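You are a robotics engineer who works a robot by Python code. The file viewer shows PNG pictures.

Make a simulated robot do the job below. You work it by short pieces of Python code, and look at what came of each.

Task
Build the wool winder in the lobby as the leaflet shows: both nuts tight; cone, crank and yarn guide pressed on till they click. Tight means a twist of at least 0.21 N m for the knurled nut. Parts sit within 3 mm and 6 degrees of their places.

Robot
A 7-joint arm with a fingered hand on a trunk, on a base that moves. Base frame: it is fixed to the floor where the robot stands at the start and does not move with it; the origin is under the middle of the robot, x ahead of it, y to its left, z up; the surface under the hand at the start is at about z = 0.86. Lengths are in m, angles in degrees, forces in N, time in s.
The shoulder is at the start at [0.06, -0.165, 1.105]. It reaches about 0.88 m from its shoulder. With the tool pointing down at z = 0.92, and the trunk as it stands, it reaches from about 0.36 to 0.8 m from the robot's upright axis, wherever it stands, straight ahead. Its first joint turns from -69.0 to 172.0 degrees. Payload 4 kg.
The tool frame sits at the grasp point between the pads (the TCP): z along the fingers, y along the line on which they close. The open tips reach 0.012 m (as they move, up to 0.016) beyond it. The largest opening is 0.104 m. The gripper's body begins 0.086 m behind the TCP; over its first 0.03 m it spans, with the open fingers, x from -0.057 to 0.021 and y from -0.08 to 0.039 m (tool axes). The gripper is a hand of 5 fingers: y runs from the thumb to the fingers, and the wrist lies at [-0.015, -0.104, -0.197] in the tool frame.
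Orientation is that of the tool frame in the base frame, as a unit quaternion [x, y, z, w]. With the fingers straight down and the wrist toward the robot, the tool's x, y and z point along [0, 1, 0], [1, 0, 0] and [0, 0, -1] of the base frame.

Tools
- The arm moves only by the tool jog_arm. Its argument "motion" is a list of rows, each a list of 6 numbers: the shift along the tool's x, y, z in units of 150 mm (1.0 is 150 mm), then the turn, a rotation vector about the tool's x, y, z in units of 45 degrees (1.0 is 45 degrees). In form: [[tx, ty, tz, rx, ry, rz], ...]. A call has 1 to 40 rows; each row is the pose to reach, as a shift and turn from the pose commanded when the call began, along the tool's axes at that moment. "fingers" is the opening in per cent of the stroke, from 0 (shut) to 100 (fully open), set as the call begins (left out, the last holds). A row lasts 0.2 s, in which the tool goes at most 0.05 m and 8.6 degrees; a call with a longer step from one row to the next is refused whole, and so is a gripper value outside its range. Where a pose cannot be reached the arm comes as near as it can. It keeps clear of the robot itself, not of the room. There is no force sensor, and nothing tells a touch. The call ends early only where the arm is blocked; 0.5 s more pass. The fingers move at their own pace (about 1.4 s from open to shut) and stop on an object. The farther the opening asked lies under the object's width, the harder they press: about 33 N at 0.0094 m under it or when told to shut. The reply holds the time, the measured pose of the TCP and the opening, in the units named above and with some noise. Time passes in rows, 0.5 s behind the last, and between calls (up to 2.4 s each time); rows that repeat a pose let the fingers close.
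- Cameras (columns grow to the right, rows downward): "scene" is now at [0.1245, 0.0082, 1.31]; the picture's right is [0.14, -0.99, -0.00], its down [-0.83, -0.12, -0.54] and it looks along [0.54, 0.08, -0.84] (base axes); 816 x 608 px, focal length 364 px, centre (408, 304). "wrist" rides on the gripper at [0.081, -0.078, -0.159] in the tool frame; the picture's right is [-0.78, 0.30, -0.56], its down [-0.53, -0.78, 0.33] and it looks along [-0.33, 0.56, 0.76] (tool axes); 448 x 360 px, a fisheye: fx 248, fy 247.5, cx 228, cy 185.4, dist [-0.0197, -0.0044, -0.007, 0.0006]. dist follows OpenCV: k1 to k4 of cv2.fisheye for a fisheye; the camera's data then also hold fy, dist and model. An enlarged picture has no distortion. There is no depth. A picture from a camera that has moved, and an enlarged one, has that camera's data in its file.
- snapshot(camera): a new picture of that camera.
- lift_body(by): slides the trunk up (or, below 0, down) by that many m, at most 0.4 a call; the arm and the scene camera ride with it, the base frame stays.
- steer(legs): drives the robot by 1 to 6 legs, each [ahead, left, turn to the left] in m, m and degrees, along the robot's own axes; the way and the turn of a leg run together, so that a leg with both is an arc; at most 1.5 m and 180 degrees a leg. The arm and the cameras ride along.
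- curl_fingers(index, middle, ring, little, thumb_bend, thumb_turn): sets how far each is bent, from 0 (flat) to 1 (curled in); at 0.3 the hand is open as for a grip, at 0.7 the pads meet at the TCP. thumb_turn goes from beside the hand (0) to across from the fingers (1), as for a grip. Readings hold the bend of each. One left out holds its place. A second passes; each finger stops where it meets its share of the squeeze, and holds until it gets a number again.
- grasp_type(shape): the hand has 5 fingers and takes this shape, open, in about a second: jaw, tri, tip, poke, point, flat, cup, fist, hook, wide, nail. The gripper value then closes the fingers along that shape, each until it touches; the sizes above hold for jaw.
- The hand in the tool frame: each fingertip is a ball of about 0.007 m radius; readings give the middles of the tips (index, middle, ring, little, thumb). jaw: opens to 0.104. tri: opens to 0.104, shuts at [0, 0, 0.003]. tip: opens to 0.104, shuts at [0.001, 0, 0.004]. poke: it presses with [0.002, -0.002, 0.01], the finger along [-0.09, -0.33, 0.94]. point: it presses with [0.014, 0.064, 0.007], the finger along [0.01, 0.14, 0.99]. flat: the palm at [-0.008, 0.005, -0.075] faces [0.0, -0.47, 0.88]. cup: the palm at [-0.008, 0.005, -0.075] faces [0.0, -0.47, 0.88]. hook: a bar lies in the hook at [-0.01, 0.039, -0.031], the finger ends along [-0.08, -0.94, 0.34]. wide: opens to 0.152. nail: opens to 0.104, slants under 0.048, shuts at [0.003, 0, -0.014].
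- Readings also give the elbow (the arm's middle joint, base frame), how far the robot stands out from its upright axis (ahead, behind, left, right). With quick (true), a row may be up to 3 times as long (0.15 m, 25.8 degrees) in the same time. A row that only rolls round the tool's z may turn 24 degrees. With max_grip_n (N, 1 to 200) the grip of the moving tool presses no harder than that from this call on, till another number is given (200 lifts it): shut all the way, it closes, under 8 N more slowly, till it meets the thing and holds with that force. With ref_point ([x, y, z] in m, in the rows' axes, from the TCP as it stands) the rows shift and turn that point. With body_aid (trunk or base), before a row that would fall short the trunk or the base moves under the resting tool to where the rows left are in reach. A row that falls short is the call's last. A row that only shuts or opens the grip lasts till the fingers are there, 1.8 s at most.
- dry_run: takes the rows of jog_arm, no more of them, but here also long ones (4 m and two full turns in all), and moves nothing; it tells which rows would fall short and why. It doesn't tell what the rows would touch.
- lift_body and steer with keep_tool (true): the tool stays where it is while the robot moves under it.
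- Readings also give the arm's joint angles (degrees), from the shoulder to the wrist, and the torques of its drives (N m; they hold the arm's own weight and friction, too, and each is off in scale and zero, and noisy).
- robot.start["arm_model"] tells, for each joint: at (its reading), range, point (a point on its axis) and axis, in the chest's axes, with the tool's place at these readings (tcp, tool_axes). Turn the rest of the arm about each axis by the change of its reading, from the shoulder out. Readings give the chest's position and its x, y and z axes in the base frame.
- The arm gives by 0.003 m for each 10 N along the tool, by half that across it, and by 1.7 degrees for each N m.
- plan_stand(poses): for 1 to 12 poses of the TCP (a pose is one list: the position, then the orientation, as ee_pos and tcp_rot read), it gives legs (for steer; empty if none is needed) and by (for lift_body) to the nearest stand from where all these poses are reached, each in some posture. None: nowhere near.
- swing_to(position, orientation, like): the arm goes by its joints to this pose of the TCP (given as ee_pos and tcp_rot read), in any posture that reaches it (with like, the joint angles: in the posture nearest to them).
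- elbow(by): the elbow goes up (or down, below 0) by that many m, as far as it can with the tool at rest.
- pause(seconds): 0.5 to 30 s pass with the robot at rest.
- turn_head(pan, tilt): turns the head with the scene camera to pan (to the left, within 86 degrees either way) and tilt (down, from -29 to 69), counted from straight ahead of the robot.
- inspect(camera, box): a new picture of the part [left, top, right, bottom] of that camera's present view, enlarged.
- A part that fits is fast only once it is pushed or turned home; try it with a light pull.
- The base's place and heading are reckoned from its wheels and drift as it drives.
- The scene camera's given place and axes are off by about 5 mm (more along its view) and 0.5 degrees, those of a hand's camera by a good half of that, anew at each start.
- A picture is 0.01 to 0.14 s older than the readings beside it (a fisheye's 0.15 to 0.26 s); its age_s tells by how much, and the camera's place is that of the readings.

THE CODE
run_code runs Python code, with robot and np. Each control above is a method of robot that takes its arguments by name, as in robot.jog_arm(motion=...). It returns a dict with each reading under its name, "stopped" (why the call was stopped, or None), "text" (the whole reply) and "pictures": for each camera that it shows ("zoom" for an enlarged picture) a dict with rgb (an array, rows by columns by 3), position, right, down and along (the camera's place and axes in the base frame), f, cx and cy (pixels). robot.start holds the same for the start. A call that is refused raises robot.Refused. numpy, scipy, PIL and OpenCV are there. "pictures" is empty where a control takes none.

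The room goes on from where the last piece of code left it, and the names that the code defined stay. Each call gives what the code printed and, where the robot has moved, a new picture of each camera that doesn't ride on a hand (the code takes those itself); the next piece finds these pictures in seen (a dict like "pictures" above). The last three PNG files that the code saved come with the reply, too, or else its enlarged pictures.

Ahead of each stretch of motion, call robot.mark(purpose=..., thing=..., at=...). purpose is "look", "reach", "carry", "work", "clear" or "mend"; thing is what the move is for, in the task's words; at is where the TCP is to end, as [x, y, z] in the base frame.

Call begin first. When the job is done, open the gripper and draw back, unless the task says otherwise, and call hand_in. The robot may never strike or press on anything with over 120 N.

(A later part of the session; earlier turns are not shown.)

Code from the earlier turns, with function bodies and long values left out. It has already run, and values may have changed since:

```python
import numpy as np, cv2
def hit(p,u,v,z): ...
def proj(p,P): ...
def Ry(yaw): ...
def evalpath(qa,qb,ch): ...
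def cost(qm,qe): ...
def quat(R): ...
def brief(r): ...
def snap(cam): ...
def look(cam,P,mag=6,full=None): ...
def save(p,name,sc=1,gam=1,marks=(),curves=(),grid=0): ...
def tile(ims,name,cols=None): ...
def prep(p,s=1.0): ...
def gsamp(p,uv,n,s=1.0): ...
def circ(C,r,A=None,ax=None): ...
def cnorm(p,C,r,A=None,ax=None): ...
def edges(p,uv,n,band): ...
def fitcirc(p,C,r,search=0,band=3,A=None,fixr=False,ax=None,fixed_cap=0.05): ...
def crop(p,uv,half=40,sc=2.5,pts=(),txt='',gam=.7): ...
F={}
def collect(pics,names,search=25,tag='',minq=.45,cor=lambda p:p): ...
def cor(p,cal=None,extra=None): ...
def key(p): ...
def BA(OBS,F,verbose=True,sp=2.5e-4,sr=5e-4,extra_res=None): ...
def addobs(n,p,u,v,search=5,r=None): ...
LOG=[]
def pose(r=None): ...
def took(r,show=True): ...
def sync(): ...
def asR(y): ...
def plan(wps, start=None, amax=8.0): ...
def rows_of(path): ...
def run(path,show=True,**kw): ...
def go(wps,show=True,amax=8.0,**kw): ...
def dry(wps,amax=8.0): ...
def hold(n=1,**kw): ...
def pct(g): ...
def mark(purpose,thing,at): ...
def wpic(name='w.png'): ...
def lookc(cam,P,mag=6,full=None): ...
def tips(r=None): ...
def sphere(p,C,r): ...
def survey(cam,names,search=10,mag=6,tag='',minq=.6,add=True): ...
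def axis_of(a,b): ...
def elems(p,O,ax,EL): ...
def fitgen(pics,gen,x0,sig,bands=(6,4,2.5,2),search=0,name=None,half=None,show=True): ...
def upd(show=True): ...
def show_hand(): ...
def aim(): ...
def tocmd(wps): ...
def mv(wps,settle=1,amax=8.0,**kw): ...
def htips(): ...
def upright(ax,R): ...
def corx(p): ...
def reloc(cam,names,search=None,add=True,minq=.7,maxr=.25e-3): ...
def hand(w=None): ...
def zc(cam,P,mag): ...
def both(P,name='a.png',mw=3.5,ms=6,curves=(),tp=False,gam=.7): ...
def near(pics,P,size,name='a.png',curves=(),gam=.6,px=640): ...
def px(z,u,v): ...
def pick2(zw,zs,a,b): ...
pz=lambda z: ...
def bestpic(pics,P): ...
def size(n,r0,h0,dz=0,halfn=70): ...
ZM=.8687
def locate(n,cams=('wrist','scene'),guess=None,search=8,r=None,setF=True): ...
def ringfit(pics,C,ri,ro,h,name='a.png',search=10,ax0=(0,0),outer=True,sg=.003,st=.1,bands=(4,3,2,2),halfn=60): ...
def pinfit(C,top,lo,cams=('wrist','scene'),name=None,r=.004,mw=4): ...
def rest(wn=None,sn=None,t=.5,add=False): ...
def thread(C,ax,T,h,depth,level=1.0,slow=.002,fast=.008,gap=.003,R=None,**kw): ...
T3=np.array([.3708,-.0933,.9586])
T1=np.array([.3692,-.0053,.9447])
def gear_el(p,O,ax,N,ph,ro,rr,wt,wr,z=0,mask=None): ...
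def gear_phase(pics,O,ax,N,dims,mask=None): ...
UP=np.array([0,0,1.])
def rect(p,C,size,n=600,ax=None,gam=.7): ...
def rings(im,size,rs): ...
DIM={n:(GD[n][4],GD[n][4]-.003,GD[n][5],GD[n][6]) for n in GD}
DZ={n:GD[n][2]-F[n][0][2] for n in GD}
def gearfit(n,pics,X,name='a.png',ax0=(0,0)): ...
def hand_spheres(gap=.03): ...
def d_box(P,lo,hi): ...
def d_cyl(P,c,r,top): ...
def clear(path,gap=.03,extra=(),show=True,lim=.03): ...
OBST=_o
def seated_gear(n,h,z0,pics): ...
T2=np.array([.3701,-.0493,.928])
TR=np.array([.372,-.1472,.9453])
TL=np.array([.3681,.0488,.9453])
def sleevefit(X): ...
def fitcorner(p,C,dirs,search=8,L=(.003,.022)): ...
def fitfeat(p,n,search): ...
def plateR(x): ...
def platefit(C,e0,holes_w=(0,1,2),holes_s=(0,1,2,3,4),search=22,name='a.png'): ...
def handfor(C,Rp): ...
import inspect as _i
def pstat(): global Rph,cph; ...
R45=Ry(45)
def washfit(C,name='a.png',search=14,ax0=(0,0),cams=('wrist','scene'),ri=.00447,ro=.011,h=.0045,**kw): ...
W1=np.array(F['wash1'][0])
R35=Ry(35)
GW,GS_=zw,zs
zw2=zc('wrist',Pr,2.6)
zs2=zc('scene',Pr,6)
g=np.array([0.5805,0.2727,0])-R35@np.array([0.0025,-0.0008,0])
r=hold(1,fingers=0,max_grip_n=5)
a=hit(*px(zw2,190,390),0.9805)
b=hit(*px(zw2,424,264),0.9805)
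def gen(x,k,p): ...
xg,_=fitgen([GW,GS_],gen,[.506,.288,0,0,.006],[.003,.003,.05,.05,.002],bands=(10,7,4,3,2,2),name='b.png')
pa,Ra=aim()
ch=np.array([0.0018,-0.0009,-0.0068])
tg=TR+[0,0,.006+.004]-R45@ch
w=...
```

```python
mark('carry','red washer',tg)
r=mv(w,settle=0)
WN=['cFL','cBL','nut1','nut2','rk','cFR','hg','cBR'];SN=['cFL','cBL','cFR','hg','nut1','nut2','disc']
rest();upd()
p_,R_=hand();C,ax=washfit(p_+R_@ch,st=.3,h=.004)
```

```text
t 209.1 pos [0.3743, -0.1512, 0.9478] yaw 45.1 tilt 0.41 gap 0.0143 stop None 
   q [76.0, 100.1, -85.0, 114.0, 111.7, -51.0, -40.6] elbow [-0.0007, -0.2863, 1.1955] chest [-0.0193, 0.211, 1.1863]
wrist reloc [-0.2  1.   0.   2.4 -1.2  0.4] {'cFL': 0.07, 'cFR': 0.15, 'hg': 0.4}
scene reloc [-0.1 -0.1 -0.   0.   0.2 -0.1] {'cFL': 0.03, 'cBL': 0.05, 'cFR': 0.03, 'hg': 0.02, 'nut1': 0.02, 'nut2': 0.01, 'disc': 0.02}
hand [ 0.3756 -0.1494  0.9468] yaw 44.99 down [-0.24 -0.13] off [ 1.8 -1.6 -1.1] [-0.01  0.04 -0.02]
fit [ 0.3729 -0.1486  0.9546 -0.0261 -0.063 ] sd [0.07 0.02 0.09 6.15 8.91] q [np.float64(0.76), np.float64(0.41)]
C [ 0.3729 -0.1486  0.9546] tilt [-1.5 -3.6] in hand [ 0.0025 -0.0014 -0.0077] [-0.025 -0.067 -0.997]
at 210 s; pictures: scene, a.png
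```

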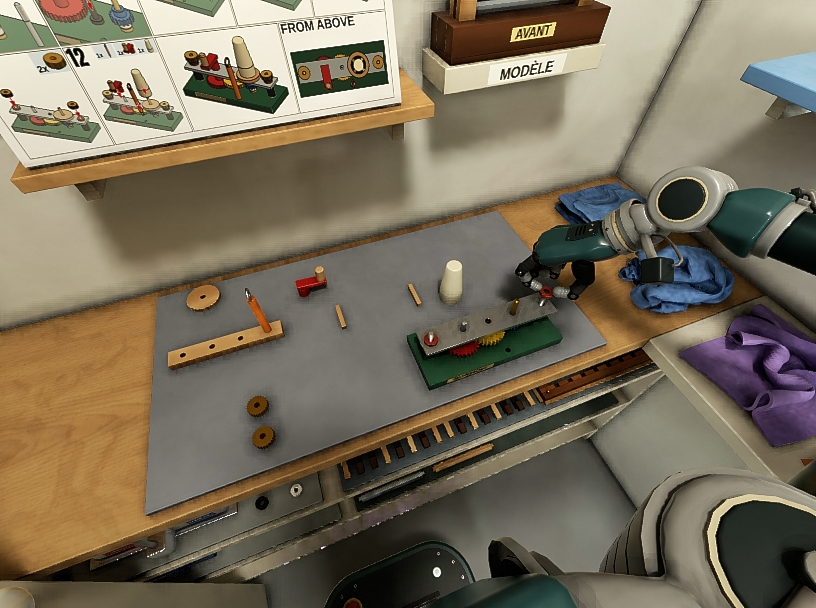

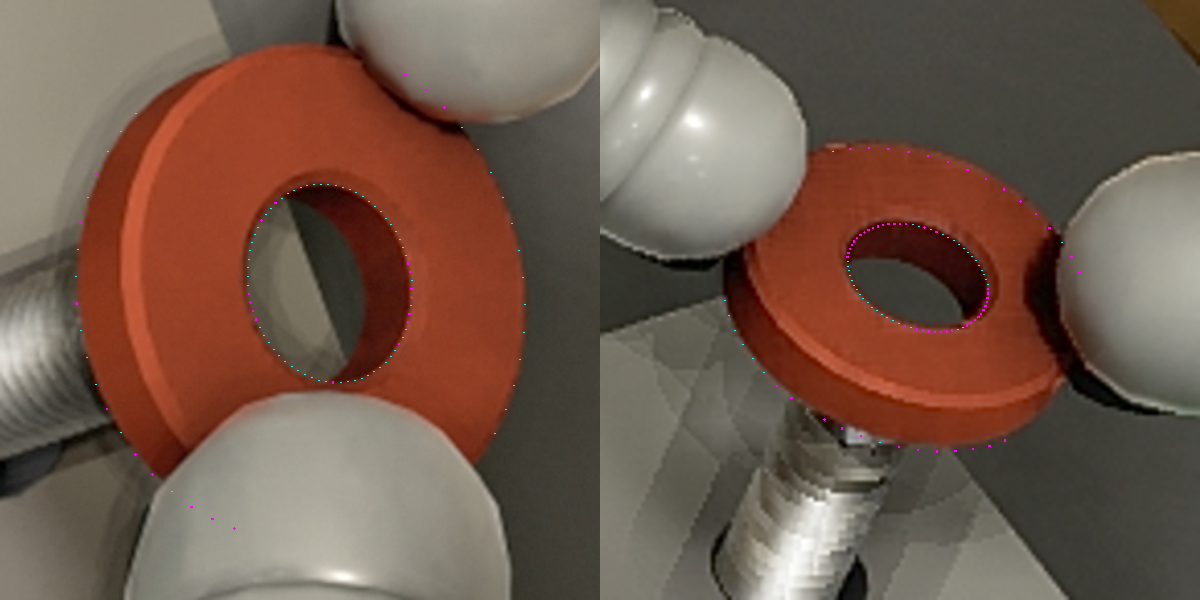

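```python
print({k:(np.round(v[0],4),v[1]) if not isinstance(v[0],str) else v for k,v in F.items()})
F['plK']=[np.array([0.3707,-0.0503,0.9247]),.00495]
for names in (['cFL','cFR','hg','cBL','nut1','nut2','rk'],['cFL','cFR','nut1','nut2','rk'],['cFL','hg','nut1','nut2','rk']):
    ims=reloc('wrist',names,add=False);print(hand()[0])
    F['held']=[C,.00447];X,im2=locate('held',setF=False,search=4)
tile(reloc('wrist',['cFL','cFR','hg','cBL','nut1','nut2','rk'],add=False),'a.png')
z=zc('wrist',T3-[0,0.02,.02],2.6);save(z,'b.png',2,.7,curves=[circ(T,.003) for T in (TL,T1,T2,T3,TR)]+[circ(F['plK'][0],.00495),circ(np.r_[TR[:2],.93],.004),circ(np.r_[T3[:2],.93],.004)])
```

```text
{'h1': (array([ 0.3691, -0.0052,  0.8866]), 0.004200000000000001), 'h2': (array([ 0.3699, -0.0491,  0.8868]), 0.004200000000000001), 'h3': (array([ 0.3708, -0.0932,  0.8868]), 0.004200000000000001), 'hg': (array([ 0.3304, -0.072 ,  0.8866]), 0.004200000000000001), 'disc': (array([0.6259, 0.3935, 0.8767]), 0.0044), 'blue': (array([0.6029, 0.3295, 0.8856]), 0.00432), 'wash1': (array([0.5806, 0.2727, 0.8735]), 0.00445), 'wash2': (array([0.48  , 0.1226, 0.8731]), 0.00445), 'red': (array([0.4628, 0.2228, 0.8943]), 0.00432), 'yellow': (array([0.483 , 0.0574, 0.8942]), 0.00432), 'white': (array([ 0.563 , -0.0708,  0.877 ]), 0.00435), 'slvR': (array([ 0.458 , -0.1904,  0.9008]), 0.00455), 'slvL': (array([0.4507, 0.3551, 0.901 ]), 0.00455), 'nut1': (array([0.3754, 0.3191, 0.8839]), 0.0043300000000000005), 'nut2': (array([0.3263, 0.3159, 0.8838]), 0.0043300000000000005), 'pl1': (array([0.6079, 0.036 , 0.8748]), 0.00495), 'pl2': (array([ 0.6088, -0.0181,  0.8748]), 0.00495), 'pl3': (array([ 0.6095, -0.0621,  0.8748]), 0.00495), 'pl4': (array([ 0.6101, -0.1061,  0.8749]), 0.00495), 'pl5': (array([ 0.611 , -0.1601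,  0.8748]), 0.00495), 'sL': (array([0.368 , 0.0489, 0.9454]), 0.0029700000000000004), 'sR': (array([ 0.3719, -0.1471,  0.9454]), 0.0029700000000000004), 'steel': (array([0.506 , 0.3787, 0.9376]), 0.003), 'black': (array([0.5042, 0.3334, 0.9244]), 0.003), 'knob': (array([0.5759, 0.1807, 0.9231]), 0.0055), 'brass': (array([0.505, 0.425, 0.951]), 0.003), 'rk': (array([0.504 , 0.3784, 0.8827]), np.float64(0.004554037080931163)), 'held': (array([0.3686, 0.0483, 0.9811]), 0.00452), 'cBL': (array([0.4124, 0.0717, 0.8869]), 0.0), 'cBR': (array([ 0.4173, -0.1682,  0.8867]), 0.0), 'cFL': (array([0.3156, 0.0697, 0.8869]), 0.0), 'cFR': (array([ 0.3205, -0.1701,  0.8865]), 0.0)}
wrist reloc [-0.2  1.   0.   2.4 -1.2  0.5] {'cFL': 0.07, 'cFR': 0.15, 'hg': 0.4}
[ 0.3757 -0.1494  0.9468]
  held wrist [ 0.3728 -0.1486  0.9546] r 4.50 q 0.77
  held scene [ 0.3733 -0.1486  0.9546] r 4.40 q 0.93
  held [ 0.3731 -0.1486  0.9545] [0.19 0.19]
wrist reloc [-0.4  0.2 -0.3 -0.1 -0.6 -0.4] {'cFL': 0.0, 'cFR': 0.0}
[ 0.3755 -0.1492  0.9472]
  held wrist [ 0.3729 -0.1483  0.9546] r 4.51 q 0.78
  held scene [ 0.3733 -0.1486  0.9546] r 4.39 q 0.92
  held [ 0.3729 -0.1483  0.9548] [0.17 0.17]
wrist reloc [ 0.4  0.6 -0.8  0.8 -0.8 -2.1] {'cFL': 0.03, 'hg': 0.04}
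[ 0.3757 -0.1497  0.948 ]
  held wrist [ 0.3736 -0.1487  0.9546] r 4.62 q 0.77
  held scene [ 0.3733 -0.1486  0.9546] r 4.39 q 0.93
  held [ 0.3734 -0.1487  0.9546] [0.14 0.14]
wrist reloc [-0.2  1.   0.   2.3 -1.2  0.4] {'cFL': 0.07, 'cFR': 0.15, 'hg': 0.4}
at 210 s; pictures: a.png, b.png
```

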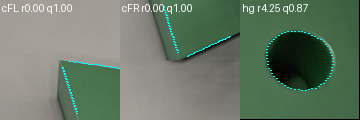

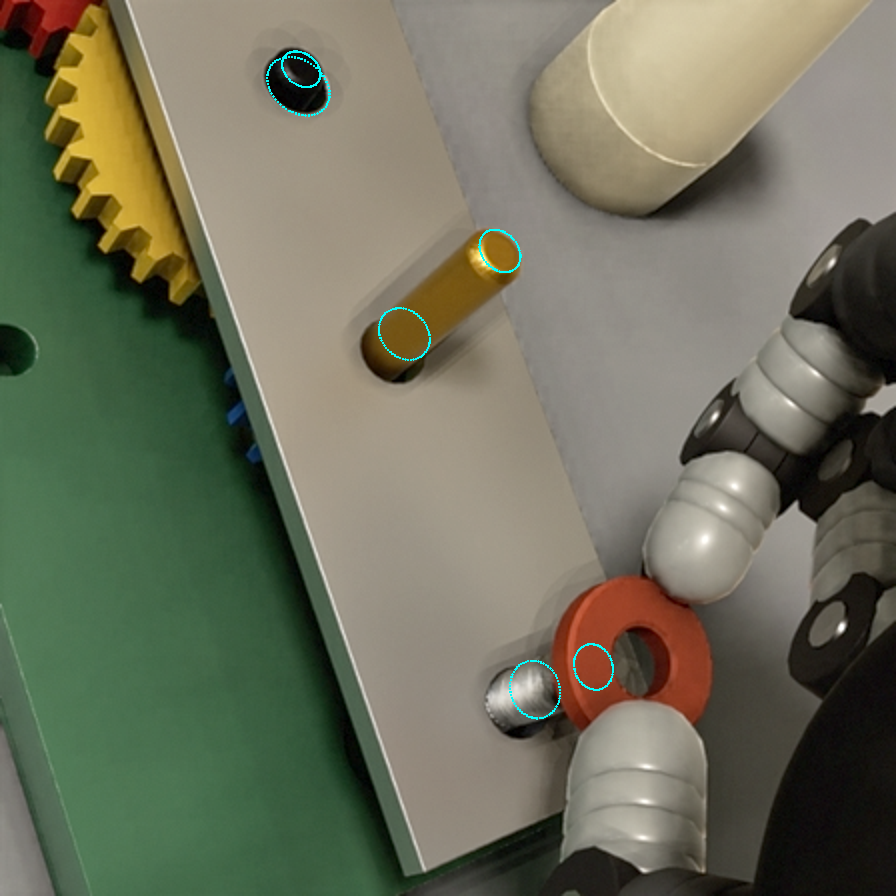

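```python
reloc('wrist',['cFL','cFR','nut1','nut2','rk'],add=False);upd()
C=np.array([0.3731,-0.1485,0.9546])
mark('carry','red washer',[TR[0],TR[1],0.9235])
ch=thread(C,ax,TR,.004,.0152,level=0,fast=.006,gap=.002)
rest();p_,R_=hand();print(p_,aim()[0])
both(np.r_[TR[:2],.932],'a.png',mw=5,ms=6,curves=[circ(np.r_[TR[:2],.9288],.0105)])
```

```text
wrist reloc [-0.4  0.2 -0.3 -0.1 -0.6 -0.4] {'cFL': 0.0, 'cFR': 0.0}
hand [ 0.3755 -0.1492  0.9472] yaw 44.94 down [-0.25 -0.28] off [ 1.6 -1.3 -0.7] [-0.15  0.05 -0.07]
t 211.3 pos [0.3729, -0.1477, 0.9237] yaw 45.1 tilt 0.49 gap 0.0144 stop None 
   q [73.9, 99.6, -87.4, 113.8, 111.2, -47.0, -42.2] elbow [0.0052, -0.2886, 1.1974] chest [-0.0193, 0.211, 1.1863]
wrist reloc [0.2 0.6 0.7 0.9 0.3 2.6] {'cFL': 0.03, 'cFR': 0.09, 'hg': 0.15}
scene reloc [-0.1 -0.  -0.1  0.   0.2 -0.1] {'cFL': 0.0, 'cFR': 0.03, 'hg': 0.03, 'nut1': 0.02, 'nut2': 0.01, 'disc': 0.01}
[ 0.3738 -0.1478  0.923 ] [ 0.3742 -0.1481  0.9227]
at 212 s; pictures: scene, a.png
```

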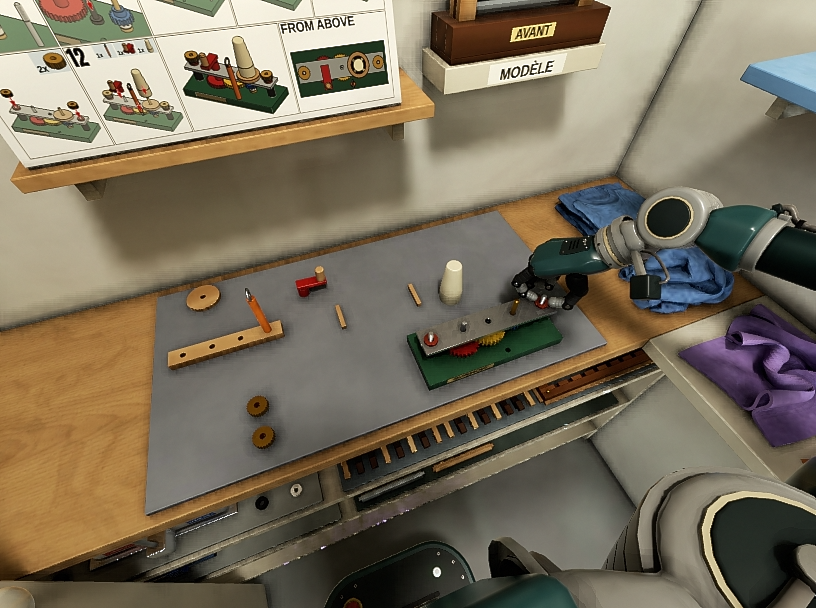

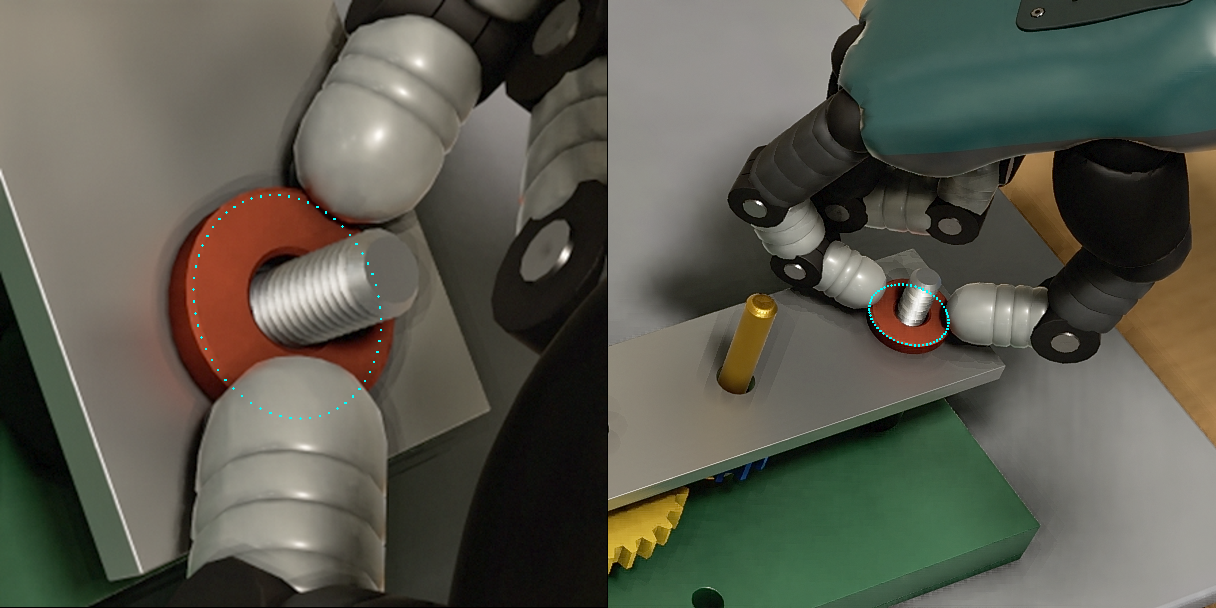

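```python
Pc=np.array([0.478,-0.033,0.915])
zw=zc('wrist',Pc,3);zs=zc('scene',Pc,6);CW,CS=zw,zs
near([zw,zs],Pc,0.12,'a.png')
print(type(LOG),len(LOG));print(LOG[-1] if not isinstance(LOG[-1],dict) else {k:v for k,v in LOG[-1].items() if k not in('text','pictures')})
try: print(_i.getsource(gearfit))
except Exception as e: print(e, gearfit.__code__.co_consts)
```

```text
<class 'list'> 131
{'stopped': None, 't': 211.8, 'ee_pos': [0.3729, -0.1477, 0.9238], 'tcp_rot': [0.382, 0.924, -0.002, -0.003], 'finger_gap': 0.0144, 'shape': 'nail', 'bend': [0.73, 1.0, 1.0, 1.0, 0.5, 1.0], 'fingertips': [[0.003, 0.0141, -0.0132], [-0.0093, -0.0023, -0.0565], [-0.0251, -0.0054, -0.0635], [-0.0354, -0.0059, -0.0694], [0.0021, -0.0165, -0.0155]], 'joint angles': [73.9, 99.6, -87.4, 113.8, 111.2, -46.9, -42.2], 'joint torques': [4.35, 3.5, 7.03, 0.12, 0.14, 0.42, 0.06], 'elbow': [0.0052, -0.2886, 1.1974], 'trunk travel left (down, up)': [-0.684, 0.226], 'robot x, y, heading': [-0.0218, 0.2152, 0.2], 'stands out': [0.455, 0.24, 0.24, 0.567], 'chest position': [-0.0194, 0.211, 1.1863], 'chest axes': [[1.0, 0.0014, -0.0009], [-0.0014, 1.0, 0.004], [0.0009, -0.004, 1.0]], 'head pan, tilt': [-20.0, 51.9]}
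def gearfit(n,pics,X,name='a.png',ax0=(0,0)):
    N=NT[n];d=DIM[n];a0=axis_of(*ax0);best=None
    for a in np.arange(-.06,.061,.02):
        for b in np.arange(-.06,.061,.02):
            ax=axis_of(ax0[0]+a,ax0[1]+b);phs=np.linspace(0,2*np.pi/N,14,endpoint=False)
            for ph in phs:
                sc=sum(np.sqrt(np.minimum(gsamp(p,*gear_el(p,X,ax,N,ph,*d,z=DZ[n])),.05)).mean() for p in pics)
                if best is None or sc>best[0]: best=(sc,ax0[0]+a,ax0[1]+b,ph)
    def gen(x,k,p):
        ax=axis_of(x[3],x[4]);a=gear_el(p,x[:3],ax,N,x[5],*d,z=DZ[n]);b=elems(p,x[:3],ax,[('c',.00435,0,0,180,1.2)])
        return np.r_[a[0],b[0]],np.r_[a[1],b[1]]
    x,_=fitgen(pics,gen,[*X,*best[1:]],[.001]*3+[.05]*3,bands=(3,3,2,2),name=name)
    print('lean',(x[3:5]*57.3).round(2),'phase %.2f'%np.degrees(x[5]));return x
at 212 s; pictures: a.png
```

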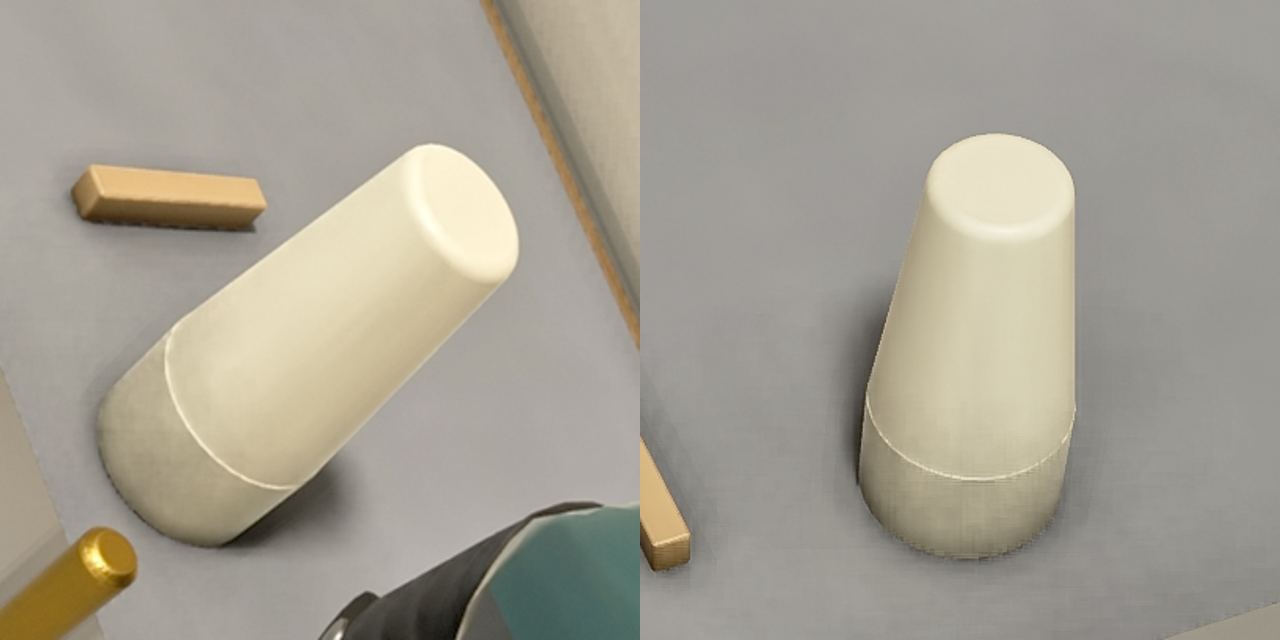

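```python
tp=pick2(CW,CS,(466,207),(1000,180))
def cone_el(p,O,ax,rb,hb,rt,ht,parts='bmtl'):
    # O: centre of the bottom; rb: foot radius; hb: foot height; rt: radius at ht
    EL=[]
    if 'b' in parts: EL.append(('c',rb-.0003,.0004,0,70))
    if 'l' in parts: EL.append(('l',rb,.004,hb-.003))
    UV,N=elems(p,O,ax,EL) if EL else (np.zeros((0,2)),np.zeros((0,2)));UV=[UV];N=[N]
    e1=np.cross(ax,[0,1,0.]);e1/=np.linalg.norm(e1);e2=np.cross(ax,e1);d=p['position']-O;az=np.arctan2(d@e2,d@e1);rho=np.hypot(d@e1,d@e2);k=(rb-rt)/(ht-hb)
    da=np.arccos(np.clip((rb-k*(d@ax-hb))/rho,-1,1))
    if 't' in parts:
        for s in(1,-1):
            u=np.cos(az+s*da)*e1+np.sin(az+s*da)*e2;zz=np.linspace(hb+.004,ht-.005,30)
            uv=proj(p,O+np.outer(zz,ax)+np.outer(rb-k*(zz-hb),u));t=uv[-1]-uv[0];t/=np.linalg.norm(t);UV.append(uv);N.append(np.tile([t[1],-t[0]],(30,1)))
    if 'c' in parts:
        a,b=elems(p,O,ax,[('c',rt-.0004,ht-.0008,180,60)]);UV.append(a);N.append(b)
    return np.concatenate(UV),np.concatenate(N)
def gen(x,k,p): return cone_el(p,np.r_[x[:2],ZM],UP,x[2],.024,x[3],x[4],'btlc')
xc,_=fitgen([CW,CS],gen,[tp[0],tp[1],.019,.012,tp[2]-ZM],[.003,.003,.003,.003,.003],bands=(14,10,7,4,3,2,2),name='a.png');print(xc)
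print(DIM,DZ)
for r in LOG:
    if r.get('shape') in('tri','tip') and r['ee_pos'][2]<0.90: print(r['t'],r['shape'],r['ee_pos'],r['finger_gap'],r['fingertips'][0],r['fingertips'][1],r['fingertips'][4])
```

```text
pt [ 0.4762 -0.0361  0.9532] [0.25 0.25]
fit [ 0.4759 -0.0362  0.0201  0.013   0.0848] sd [0.05 0.03 0.04 0.07 0.12] q [np.float64(0.87), np.float64(0.93)]
[ 0.4759 -0.0362  0.0201  0.013   0.0848]
{'red': (np.float64(0.030440371875003997), np.float64(0.027440371875003998), np.float64(0.0008672466424929793), np.float64(0.0018391358506406666)), 'yellow': (np.float64(0.030442527932057675), np.float64(0.027442527932057675), np.float64(0.0008392105224101236), np.float64(0.0018873368400630312)), 'blue': (np.float64(0.01639493494207712), np.float64(0.013394934942077122), np.float64(0.0008532011553763598), np.float64(0.0017842097118966845))} {'red': np.float64(-0.017451781950019396), 'yellow': np.float64(-0.008330988838116116), 'blue': np.float64(-0.008450982061597001)}
64.0 tip [0.5144, -0.1396, 0.8994] 0.032 [0.0004, 0.0228, 0.0038] [-0.0094, -0.0044, -0.0482] [0.0005, -0.0235, 0.0036]
65.3 tip [0.5145, -0.1396, 0.8996] 0.032 [0.0004, 0.0228, 0.0038] [-0.0094, -0.0044, -0.0482] [0.0005, -0.0235, 0.0036]
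66.7 tip [0.5638, -0.0717, 0.8936] 0.032 [0.0004, 0.0228, 0.0038] [-0.0094, -0.0044, -0.0482] [0.0005, -0.0235, 0.0036]
67.8 tip [0.5648, -0.0711, 0.8818] 0.0327 [0.0007, 0.022, 0.0045] [-0.0094, -0.0044, -0.0482] [0.0005, -0.0235, 0.0036]
68.5 tip [0.5641, -0.0701, 0.8825] 0.0191 [-0.0001, 0.0193, 0.0048] [-0.0094, -0.0044, -0.0482] [0.0, -0.0224, 0.0036]
69.6 tip [0.5633, -0.0709, 0.8924] 0.0107 [0.0011, 0.0145, 0.0053] [-0.0094, -0.003, -0.0524] [-0.0004, -0.0136, 0.0031]
80.8 tip [0.4639, 0.2213, 0.8923] 0.0303 [0.0002, 0.0228, 0.0044] [-0.0081, -0.004, -0.0477] [-0.0007, -0.0237, 0.0037]
82.3 tip [0.4639, 0.2213, 0.8923] 0.0134 [0.0012, 0.0135, 0.0036] [-0.008, -0.0026, -0.0529] [-0.0004, -0.0132, 0.0027]
96.0 tip [0.6046, 0.3268, 0.8893] 0.0331 [0.0008, 0.0235, 0.0045] [-0.0095, -0.0048, -0.0477] [-0.0005, -0.023, 0.0034]
97.7 tip [0.6041, 0.3274, 0.8895] 0.0119 [0.0008, 0.0123, 0.0039] [-0.0093, -0.0033, -0.0524] [0.0, -0.0145, 0.0028]
122.1 tri [0.4806, 0.0538, 0.8857] 0.0741 [0.009, 0.0445, 0.0042] [-0.0091, 0.0454, 0.0039] [0.0, -0.0448, 0.0025]
123.8 tri [0.4807, 0.0537, 0.886] 0.0493 [0.0091, 0.0331, 0.0043] [-0.0085, 0.0314, 0.0037] [0.0002, -0.0319, 0.0031]
137.7 tri [0.456, -0.1926, 0.8976] 0.0313 [0.0081, 0.0241, 0.0036] [-0.0093, 0.0239, 0.0032] [0.0001, -0.023, 0.0028]
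139.0 tri [0.456, -0.1927, 0.8977] 0.0111 [0.0093, 0.011, 0.0049] [-0.0091, 0.0136, 0.0039] [-0.0003, -0.0142, 0.003]
152.2 tri [0.4501, 0.3529, 0.8981] 0.0322 [0.0081, 0.0241, 0.0042] [-0.0096, 0.024, 0.0048] [-0.0004, -0.0243, 0.0036]
153.9 tri [0.4502, 0.3529, 0.8983] 0.0117 [0.0089, 0.0135, 0.0029] [-0.0089, 0.0112, 0.0046] [0.0, -0.0139, 0.0022]
at 212 s; pictures: a.png
```

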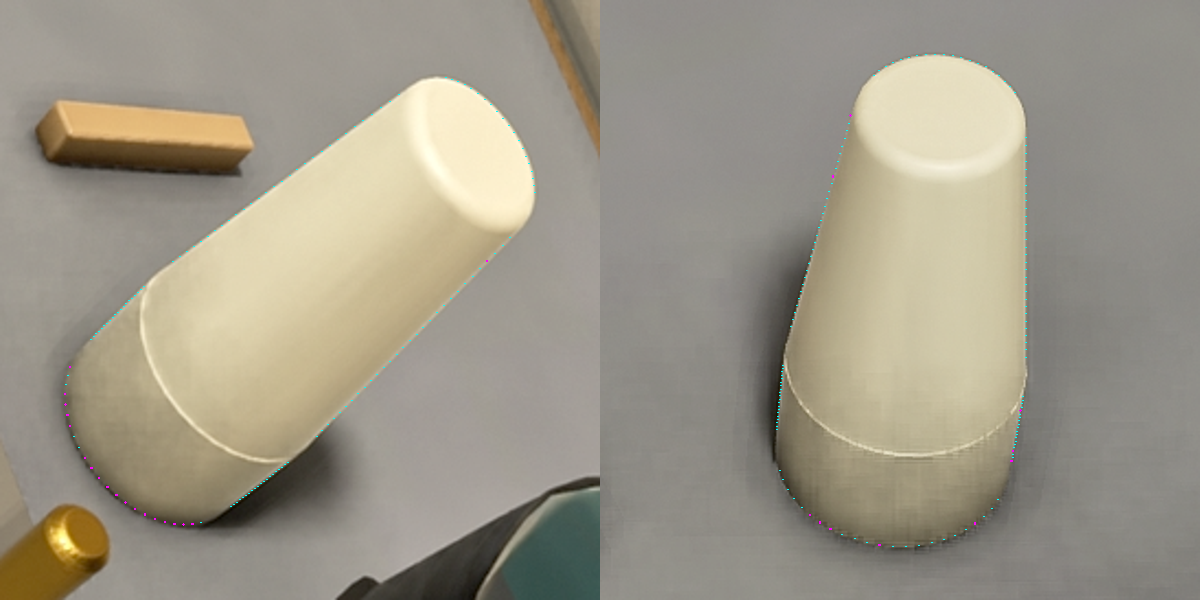

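```python
CONE=dict(c=xc[:2].copy(),rb=.0201,rt=.013,h=.0848);OBST['cone']=('c',xc[:2].copy(),.02,.9535)
OBST['guide']=('c',[0.505,0.2883],0.0066,0.969);OBST['ring']=('b',[0.493,0.286,0.968],[0.517,0.291,0.992])
S=hand_spheres(0.064) if hand_spheres.__code__.co_argcount>=1 else hand_spheres()
for i,s in enumerate(S): print(i,np.round(s,3))
D=np.array([0.6259,0.3935,0.8767])
for yw in (-45,-30,-15,0,15,30,75,90,105,120):
    R=Ry(yw);print(yw,end=' ');clear([(np.r_[D[:2],z],R) for z in (0.871,0.885,0.90)],0.064,lim=.04)
```

```text
0 [-0.015 -0.104 -0.197  0.047]
1 [-0.015 -0.071 -0.153  0.038]
2 [-0.015 -0.052 -0.132  0.034]
3 [ 0.084 -0.083 -0.166  0.022]
4 [ 0.05  -0.078 -0.162  0.012]
5 [ 0.003 -0.04  -0.12   0.021]
6 [ 0.003 -0.019 -0.109  0.021]
7 [ 0.003  0.001 -0.098  0.021]
8 [ 0.003  0.022 -0.087  0.021]
9 [-0.018 -0.04  -0.12   0.021]
10 [-0.018 -0.019 -0.109  0.021]
11 [-0.018  0.001 -0.098  0.021]
12 [-0.018  0.022 -0.087  0.021]
13 [-0.039 -0.04  -0.12   0.021]
14 [-0.039 -0.019 -0.109  0.021]
15 [-0.039  0.001 -0.098  0.021]
16 [-0.039  0.022 -0.087  0.021]
17 [ 0.003 -0.036 -0.09   0.019]
18 [ 0.001 -0.043 -0.06   0.016]
19 [ 0.    -0.045 -0.04   0.014]
20 [ 0.    -0.047 -0.018  0.012]
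21 [ 0.    -0.04   0.003  0.009]
22 [ 0.008  0.034 -0.065  0.01 ]
23 [ 0.004  0.044 -0.038  0.01 ]
24 [ 0.002  0.046 -0.012  0.01 ]
25 [0.    0.039 0.004 0.008]
26 [-0.01   0.03  -0.06   0.011]
27 [-0.01   0.026 -0.042  0.011]
28 [-0.008  0.004 -0.036  0.01 ]
29 [-0.006 -0.006 -0.055  0.009]
30 [-0.028  0.03  -0.06   0.011]
31 [-0.028  0.026 -0.042  0.011]
32 [-0.026  0.004 -0.036  0.01 ]
33 [-0.024 -0.006 -0.055  0.009]
34 [-0.045  0.03  -0.06   0.011]
35 [-0.045  0.026 -0.042  0.011]
36 [-0.043  0.004 -0.036  0.01 ]
37 [-0.041 -0.006 -0.055  0.009]
-45 clearance mm (row, sphere): {'shelf': (19, 2, 0), 'brL': (13, 2, 0), 'wall': (10, 0, 23)} of 3
-30 clearance mm (row, sphere): {'shelf': (23, 2, 0), 'brL': (18, 2, 0), 'wall': (3, 0, 23)} of 3
-15 clearance mm (row, sphere): {'shelf': (26, 2, 0), 'brL': (25, 2, 0), 'wall': (0, 0, 24)} of 3
0 clearance mm (row, sphere): {'shelf': (26, 2, 0), 'brL': (29, 2, 0), 'wall': (-1, 0, 24)} of 3
15 clearance mm (row, sphere): {'shelf': (23, 2, 0), 'brL': (36, 2, 0), 'wall': (1, 0, 24)} of 3
30 clearance mm (row, sphere): {'shelf': (19, 2, 0), 'wall': (-5, 0, 16)} of 3
75 clearance mm (row, sphere): {'shelf': (18, 2, 0), 'leaflet': (36, 2, 0), 'wall': (-10, 0, 16)} of 3
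90 clearance mm (row, sphere): {'shelf': (18, 2, 0), 'leaflet': (36, 2, 0), 'wall': (-8, 0, 0), 'ring': (33, 0, 3)} of 3
105 clearance mm (row, sphere): {'shelf': (18, 2, 0), 'leaflet': (36, 2, 0), 'wall': (-34, 0, 0)} of 3
120 clearance mm (row, sphere): {'shelf': (18, 2, 0), 'leaflet': (36, 2, 0), 'wall': (-47, 0, 0)} of 3
at 212 s; pictures: none, as the robot has not moved
```

```python
Pw=np.array([0.675,0.39,0.868])
zs=zc('scene',Pw,6)
cur=[np.array([[X_,y,0.866] for y in np.linspace(.3,.48,25)]) for X_ in (0.67,0.68,0.69)]
save(zs,'a.png',1.5,.6,curves=cur)
Pw2=np.array([0.675,0.1,0.868])
zw=zc('wrist',Pw2,3);zs2=zc('scene',Pw2,4)
cur=[np.array([[X_,y,0.866] for y in np.linspace(-.05,.3,25)]) for X_ in (0.67,0.68,0.69)]
near([zw,zs2],Pw2,0.2,'b.png',curves=cur)
Pb=np.array([0.68,0.415,1.13]);zb=zc('scene',Pb,5);save(zb,'c.png',1.3,.6,curves=[np.array([[X_,y,1.162] for y in np.linspace(.35,.455,25)]) for X_ in (0.67,0.68,0.69)])
```

```text
at 212 s; pictures: a.png, b.png, c.png
```

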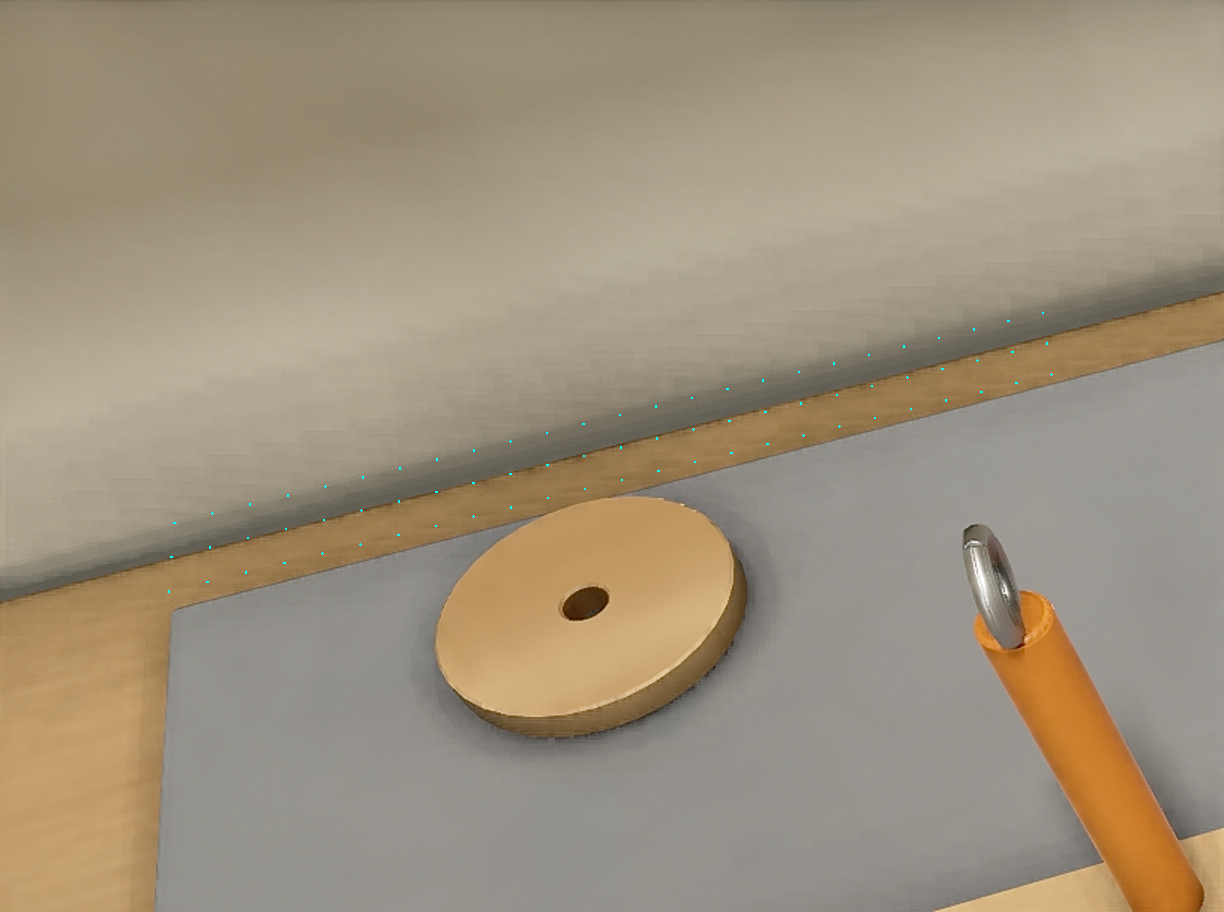

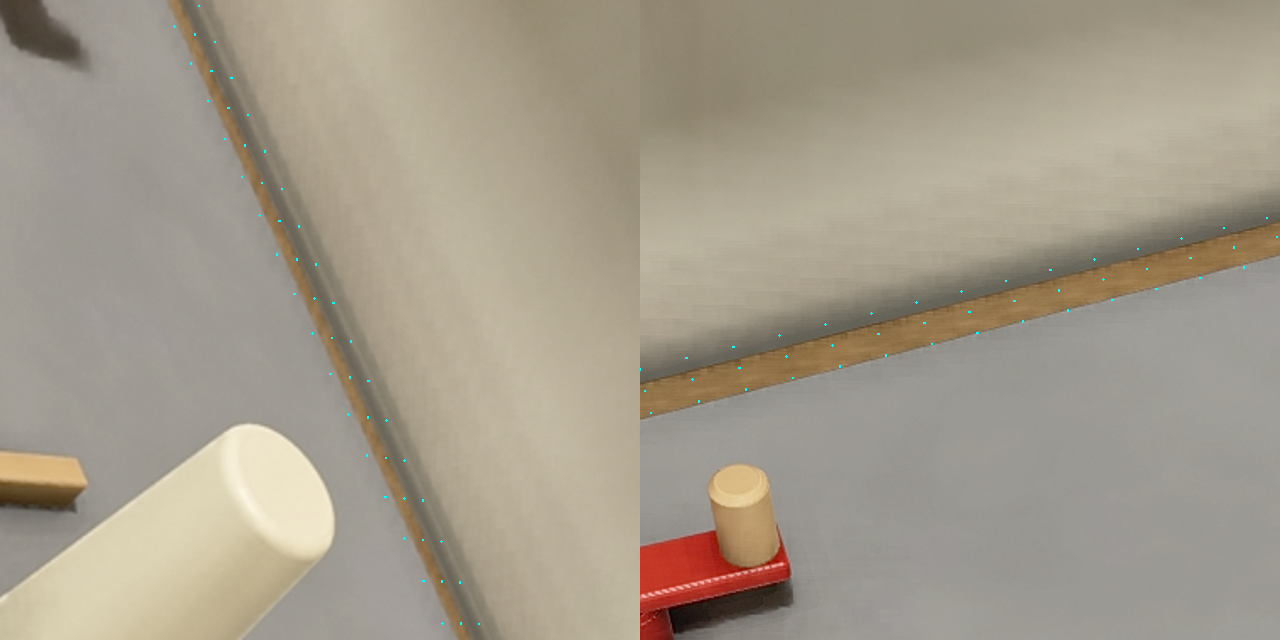

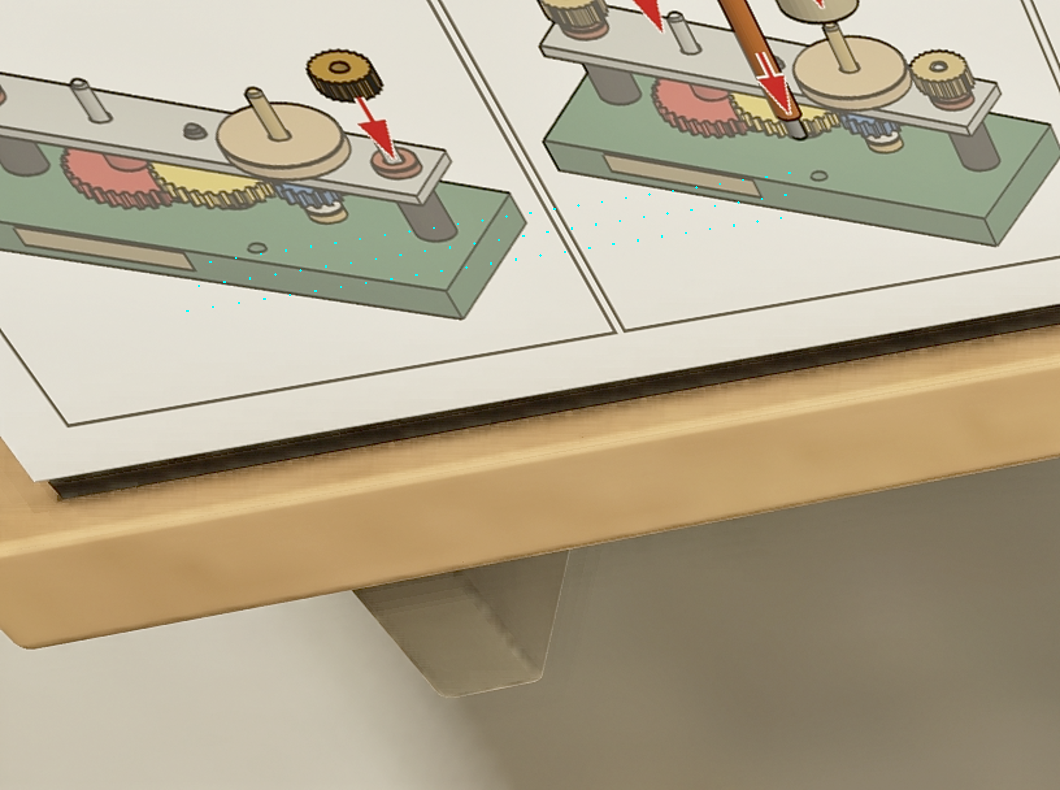

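```python
zw=snap('wrist');save(zw,'w.png',2,.6)
Pb=np.array([0.69,0.015,1.125]);zb=zc('scene',Pb,6);save(zb,'c.png',1,.6)
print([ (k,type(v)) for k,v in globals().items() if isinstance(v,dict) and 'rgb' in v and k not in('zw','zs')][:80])
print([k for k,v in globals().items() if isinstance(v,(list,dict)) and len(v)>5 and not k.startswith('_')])
```

```text
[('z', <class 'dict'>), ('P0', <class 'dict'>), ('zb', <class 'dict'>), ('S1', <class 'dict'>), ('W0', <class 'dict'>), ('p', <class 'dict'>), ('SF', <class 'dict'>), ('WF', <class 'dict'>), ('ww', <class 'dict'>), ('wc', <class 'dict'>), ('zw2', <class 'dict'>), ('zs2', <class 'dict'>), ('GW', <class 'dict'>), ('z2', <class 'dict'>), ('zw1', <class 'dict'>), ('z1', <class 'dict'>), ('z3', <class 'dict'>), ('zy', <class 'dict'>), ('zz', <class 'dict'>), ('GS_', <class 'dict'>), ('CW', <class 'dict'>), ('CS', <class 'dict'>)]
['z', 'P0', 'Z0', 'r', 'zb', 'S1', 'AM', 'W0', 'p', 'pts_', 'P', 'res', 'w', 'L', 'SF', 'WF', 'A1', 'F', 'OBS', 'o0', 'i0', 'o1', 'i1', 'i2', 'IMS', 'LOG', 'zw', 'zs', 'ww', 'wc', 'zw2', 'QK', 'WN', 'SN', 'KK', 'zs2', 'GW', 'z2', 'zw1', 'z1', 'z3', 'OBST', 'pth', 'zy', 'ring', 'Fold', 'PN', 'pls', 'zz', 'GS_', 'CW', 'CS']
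at 212 s; pictures: w.png, c.png
```

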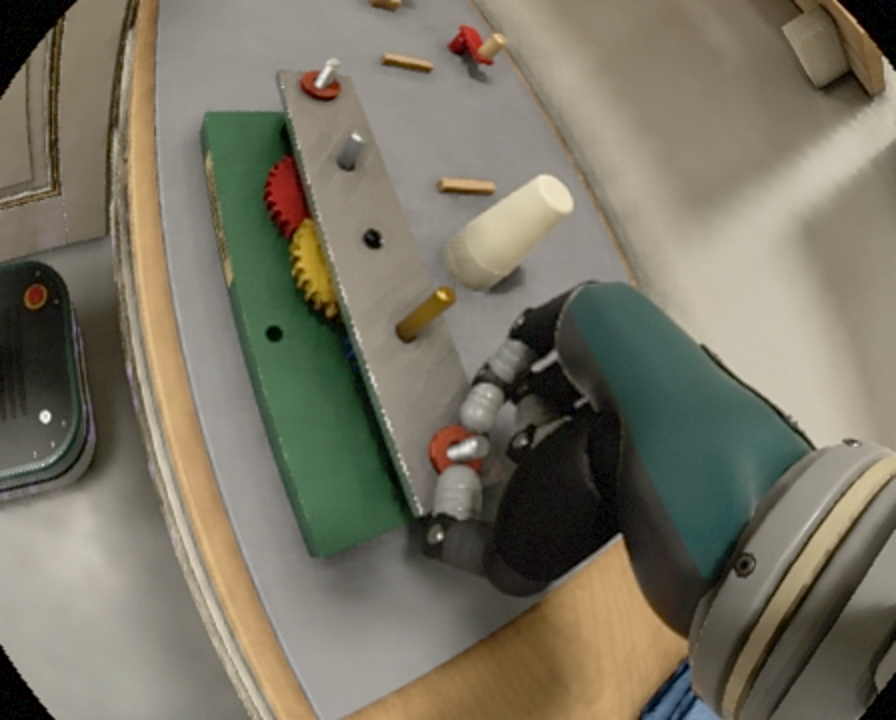

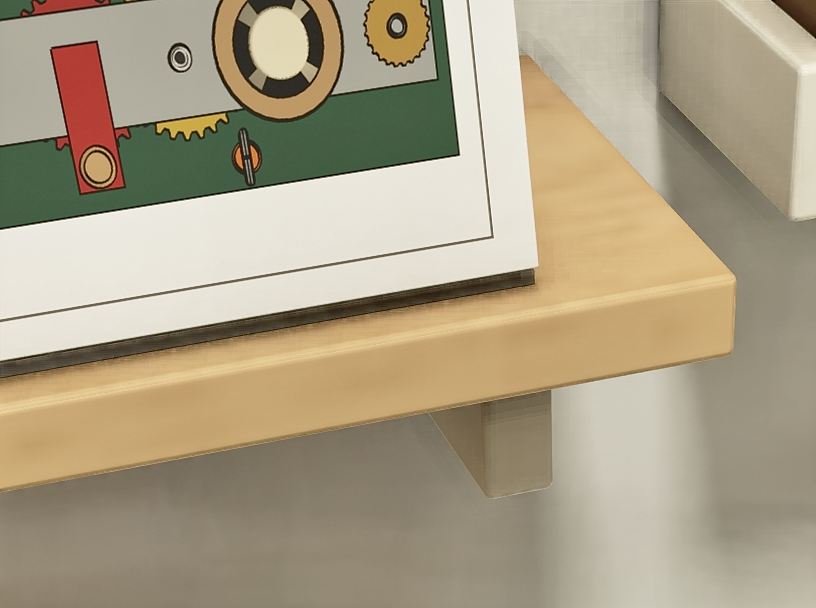

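```python
Pb=np.array([0.63,0.0,1.15]);zw=zc('wrist',Pb,3.5);zs=zc('scene',Pb,5)
near([zw,zs],Pb,0.16,'a.png')
```

```text
at 212 s; pictures: a.png
```

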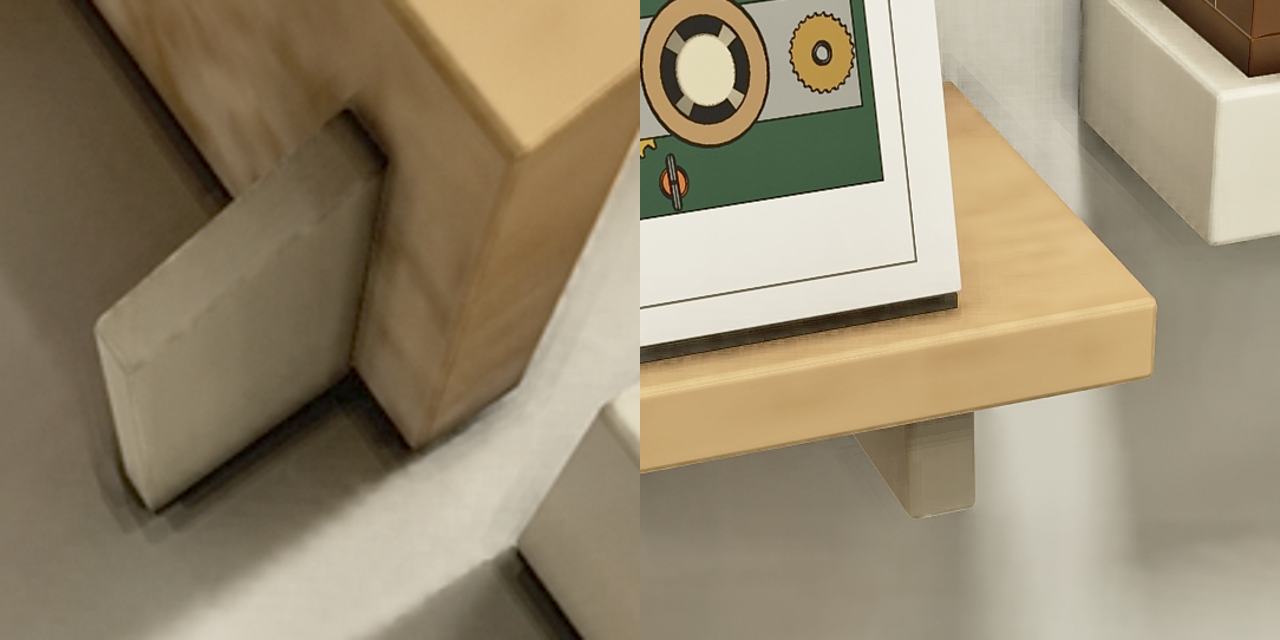

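```python
pick2(zw,zs,(519,384),(951,82))
pick2(zw,zs,(518,157),(1154,376))
pick2(zw,zs,(97,324),(913,518))
pick2(zw,zs,(128,373),(974,507))
pick2(zw,zs,(517,547),(1080,117))
for z_ in (1.162,): print(hit(*px(zw,417,449),z_),hit(*px(zw,354,368),z_),hit(*px(zw,150,104),z_))
```

```text
pt [ 0.6971 -0.0215  1.1786] [0.36 0.36]
pt [ 0.5629 -0.0238  1.162 ] [0.12 0.12]
pt [0.5977 0.0243 1.12  ] [0.32 0.32]
pt [0.5978 0.0081 1.1198] [0.27 0.27]
pt [ 0.7    -0.0593  1.1652] [0.97 0.97]
[ 0.6961 -0.0219  1.162 ] [0.6985 0.0097 1.162 ] [0.7064 0.1256 1.162 ]
at 212 s; pictures: none, as the robot has not moved
```

```python
p_,R_=hand();Ph=p_+R_@[0,0.005,-0.05]
zw=zc('wrist',Ph,1.6);zs=zc('scene',Ph,6)
T=lambda L:np.array([p_+R_@l for l in L])
cur=[T([[0.012,y,z] for z in np.linspace(-.11,0,23)]) for y in (0.04,0.05,0.06)]+[T([[0.012,y,z] for y in np.linspace(-.06,.06,25)]) for z in (-.08,-.04,-.004)]
near([zw,zs],Ph,0.15,'a.png',curves=cur)
save(zs,'b.png',1.8,.55,curves=cur)
```

```text
at 212 s; pictures: a.png, b.png
```

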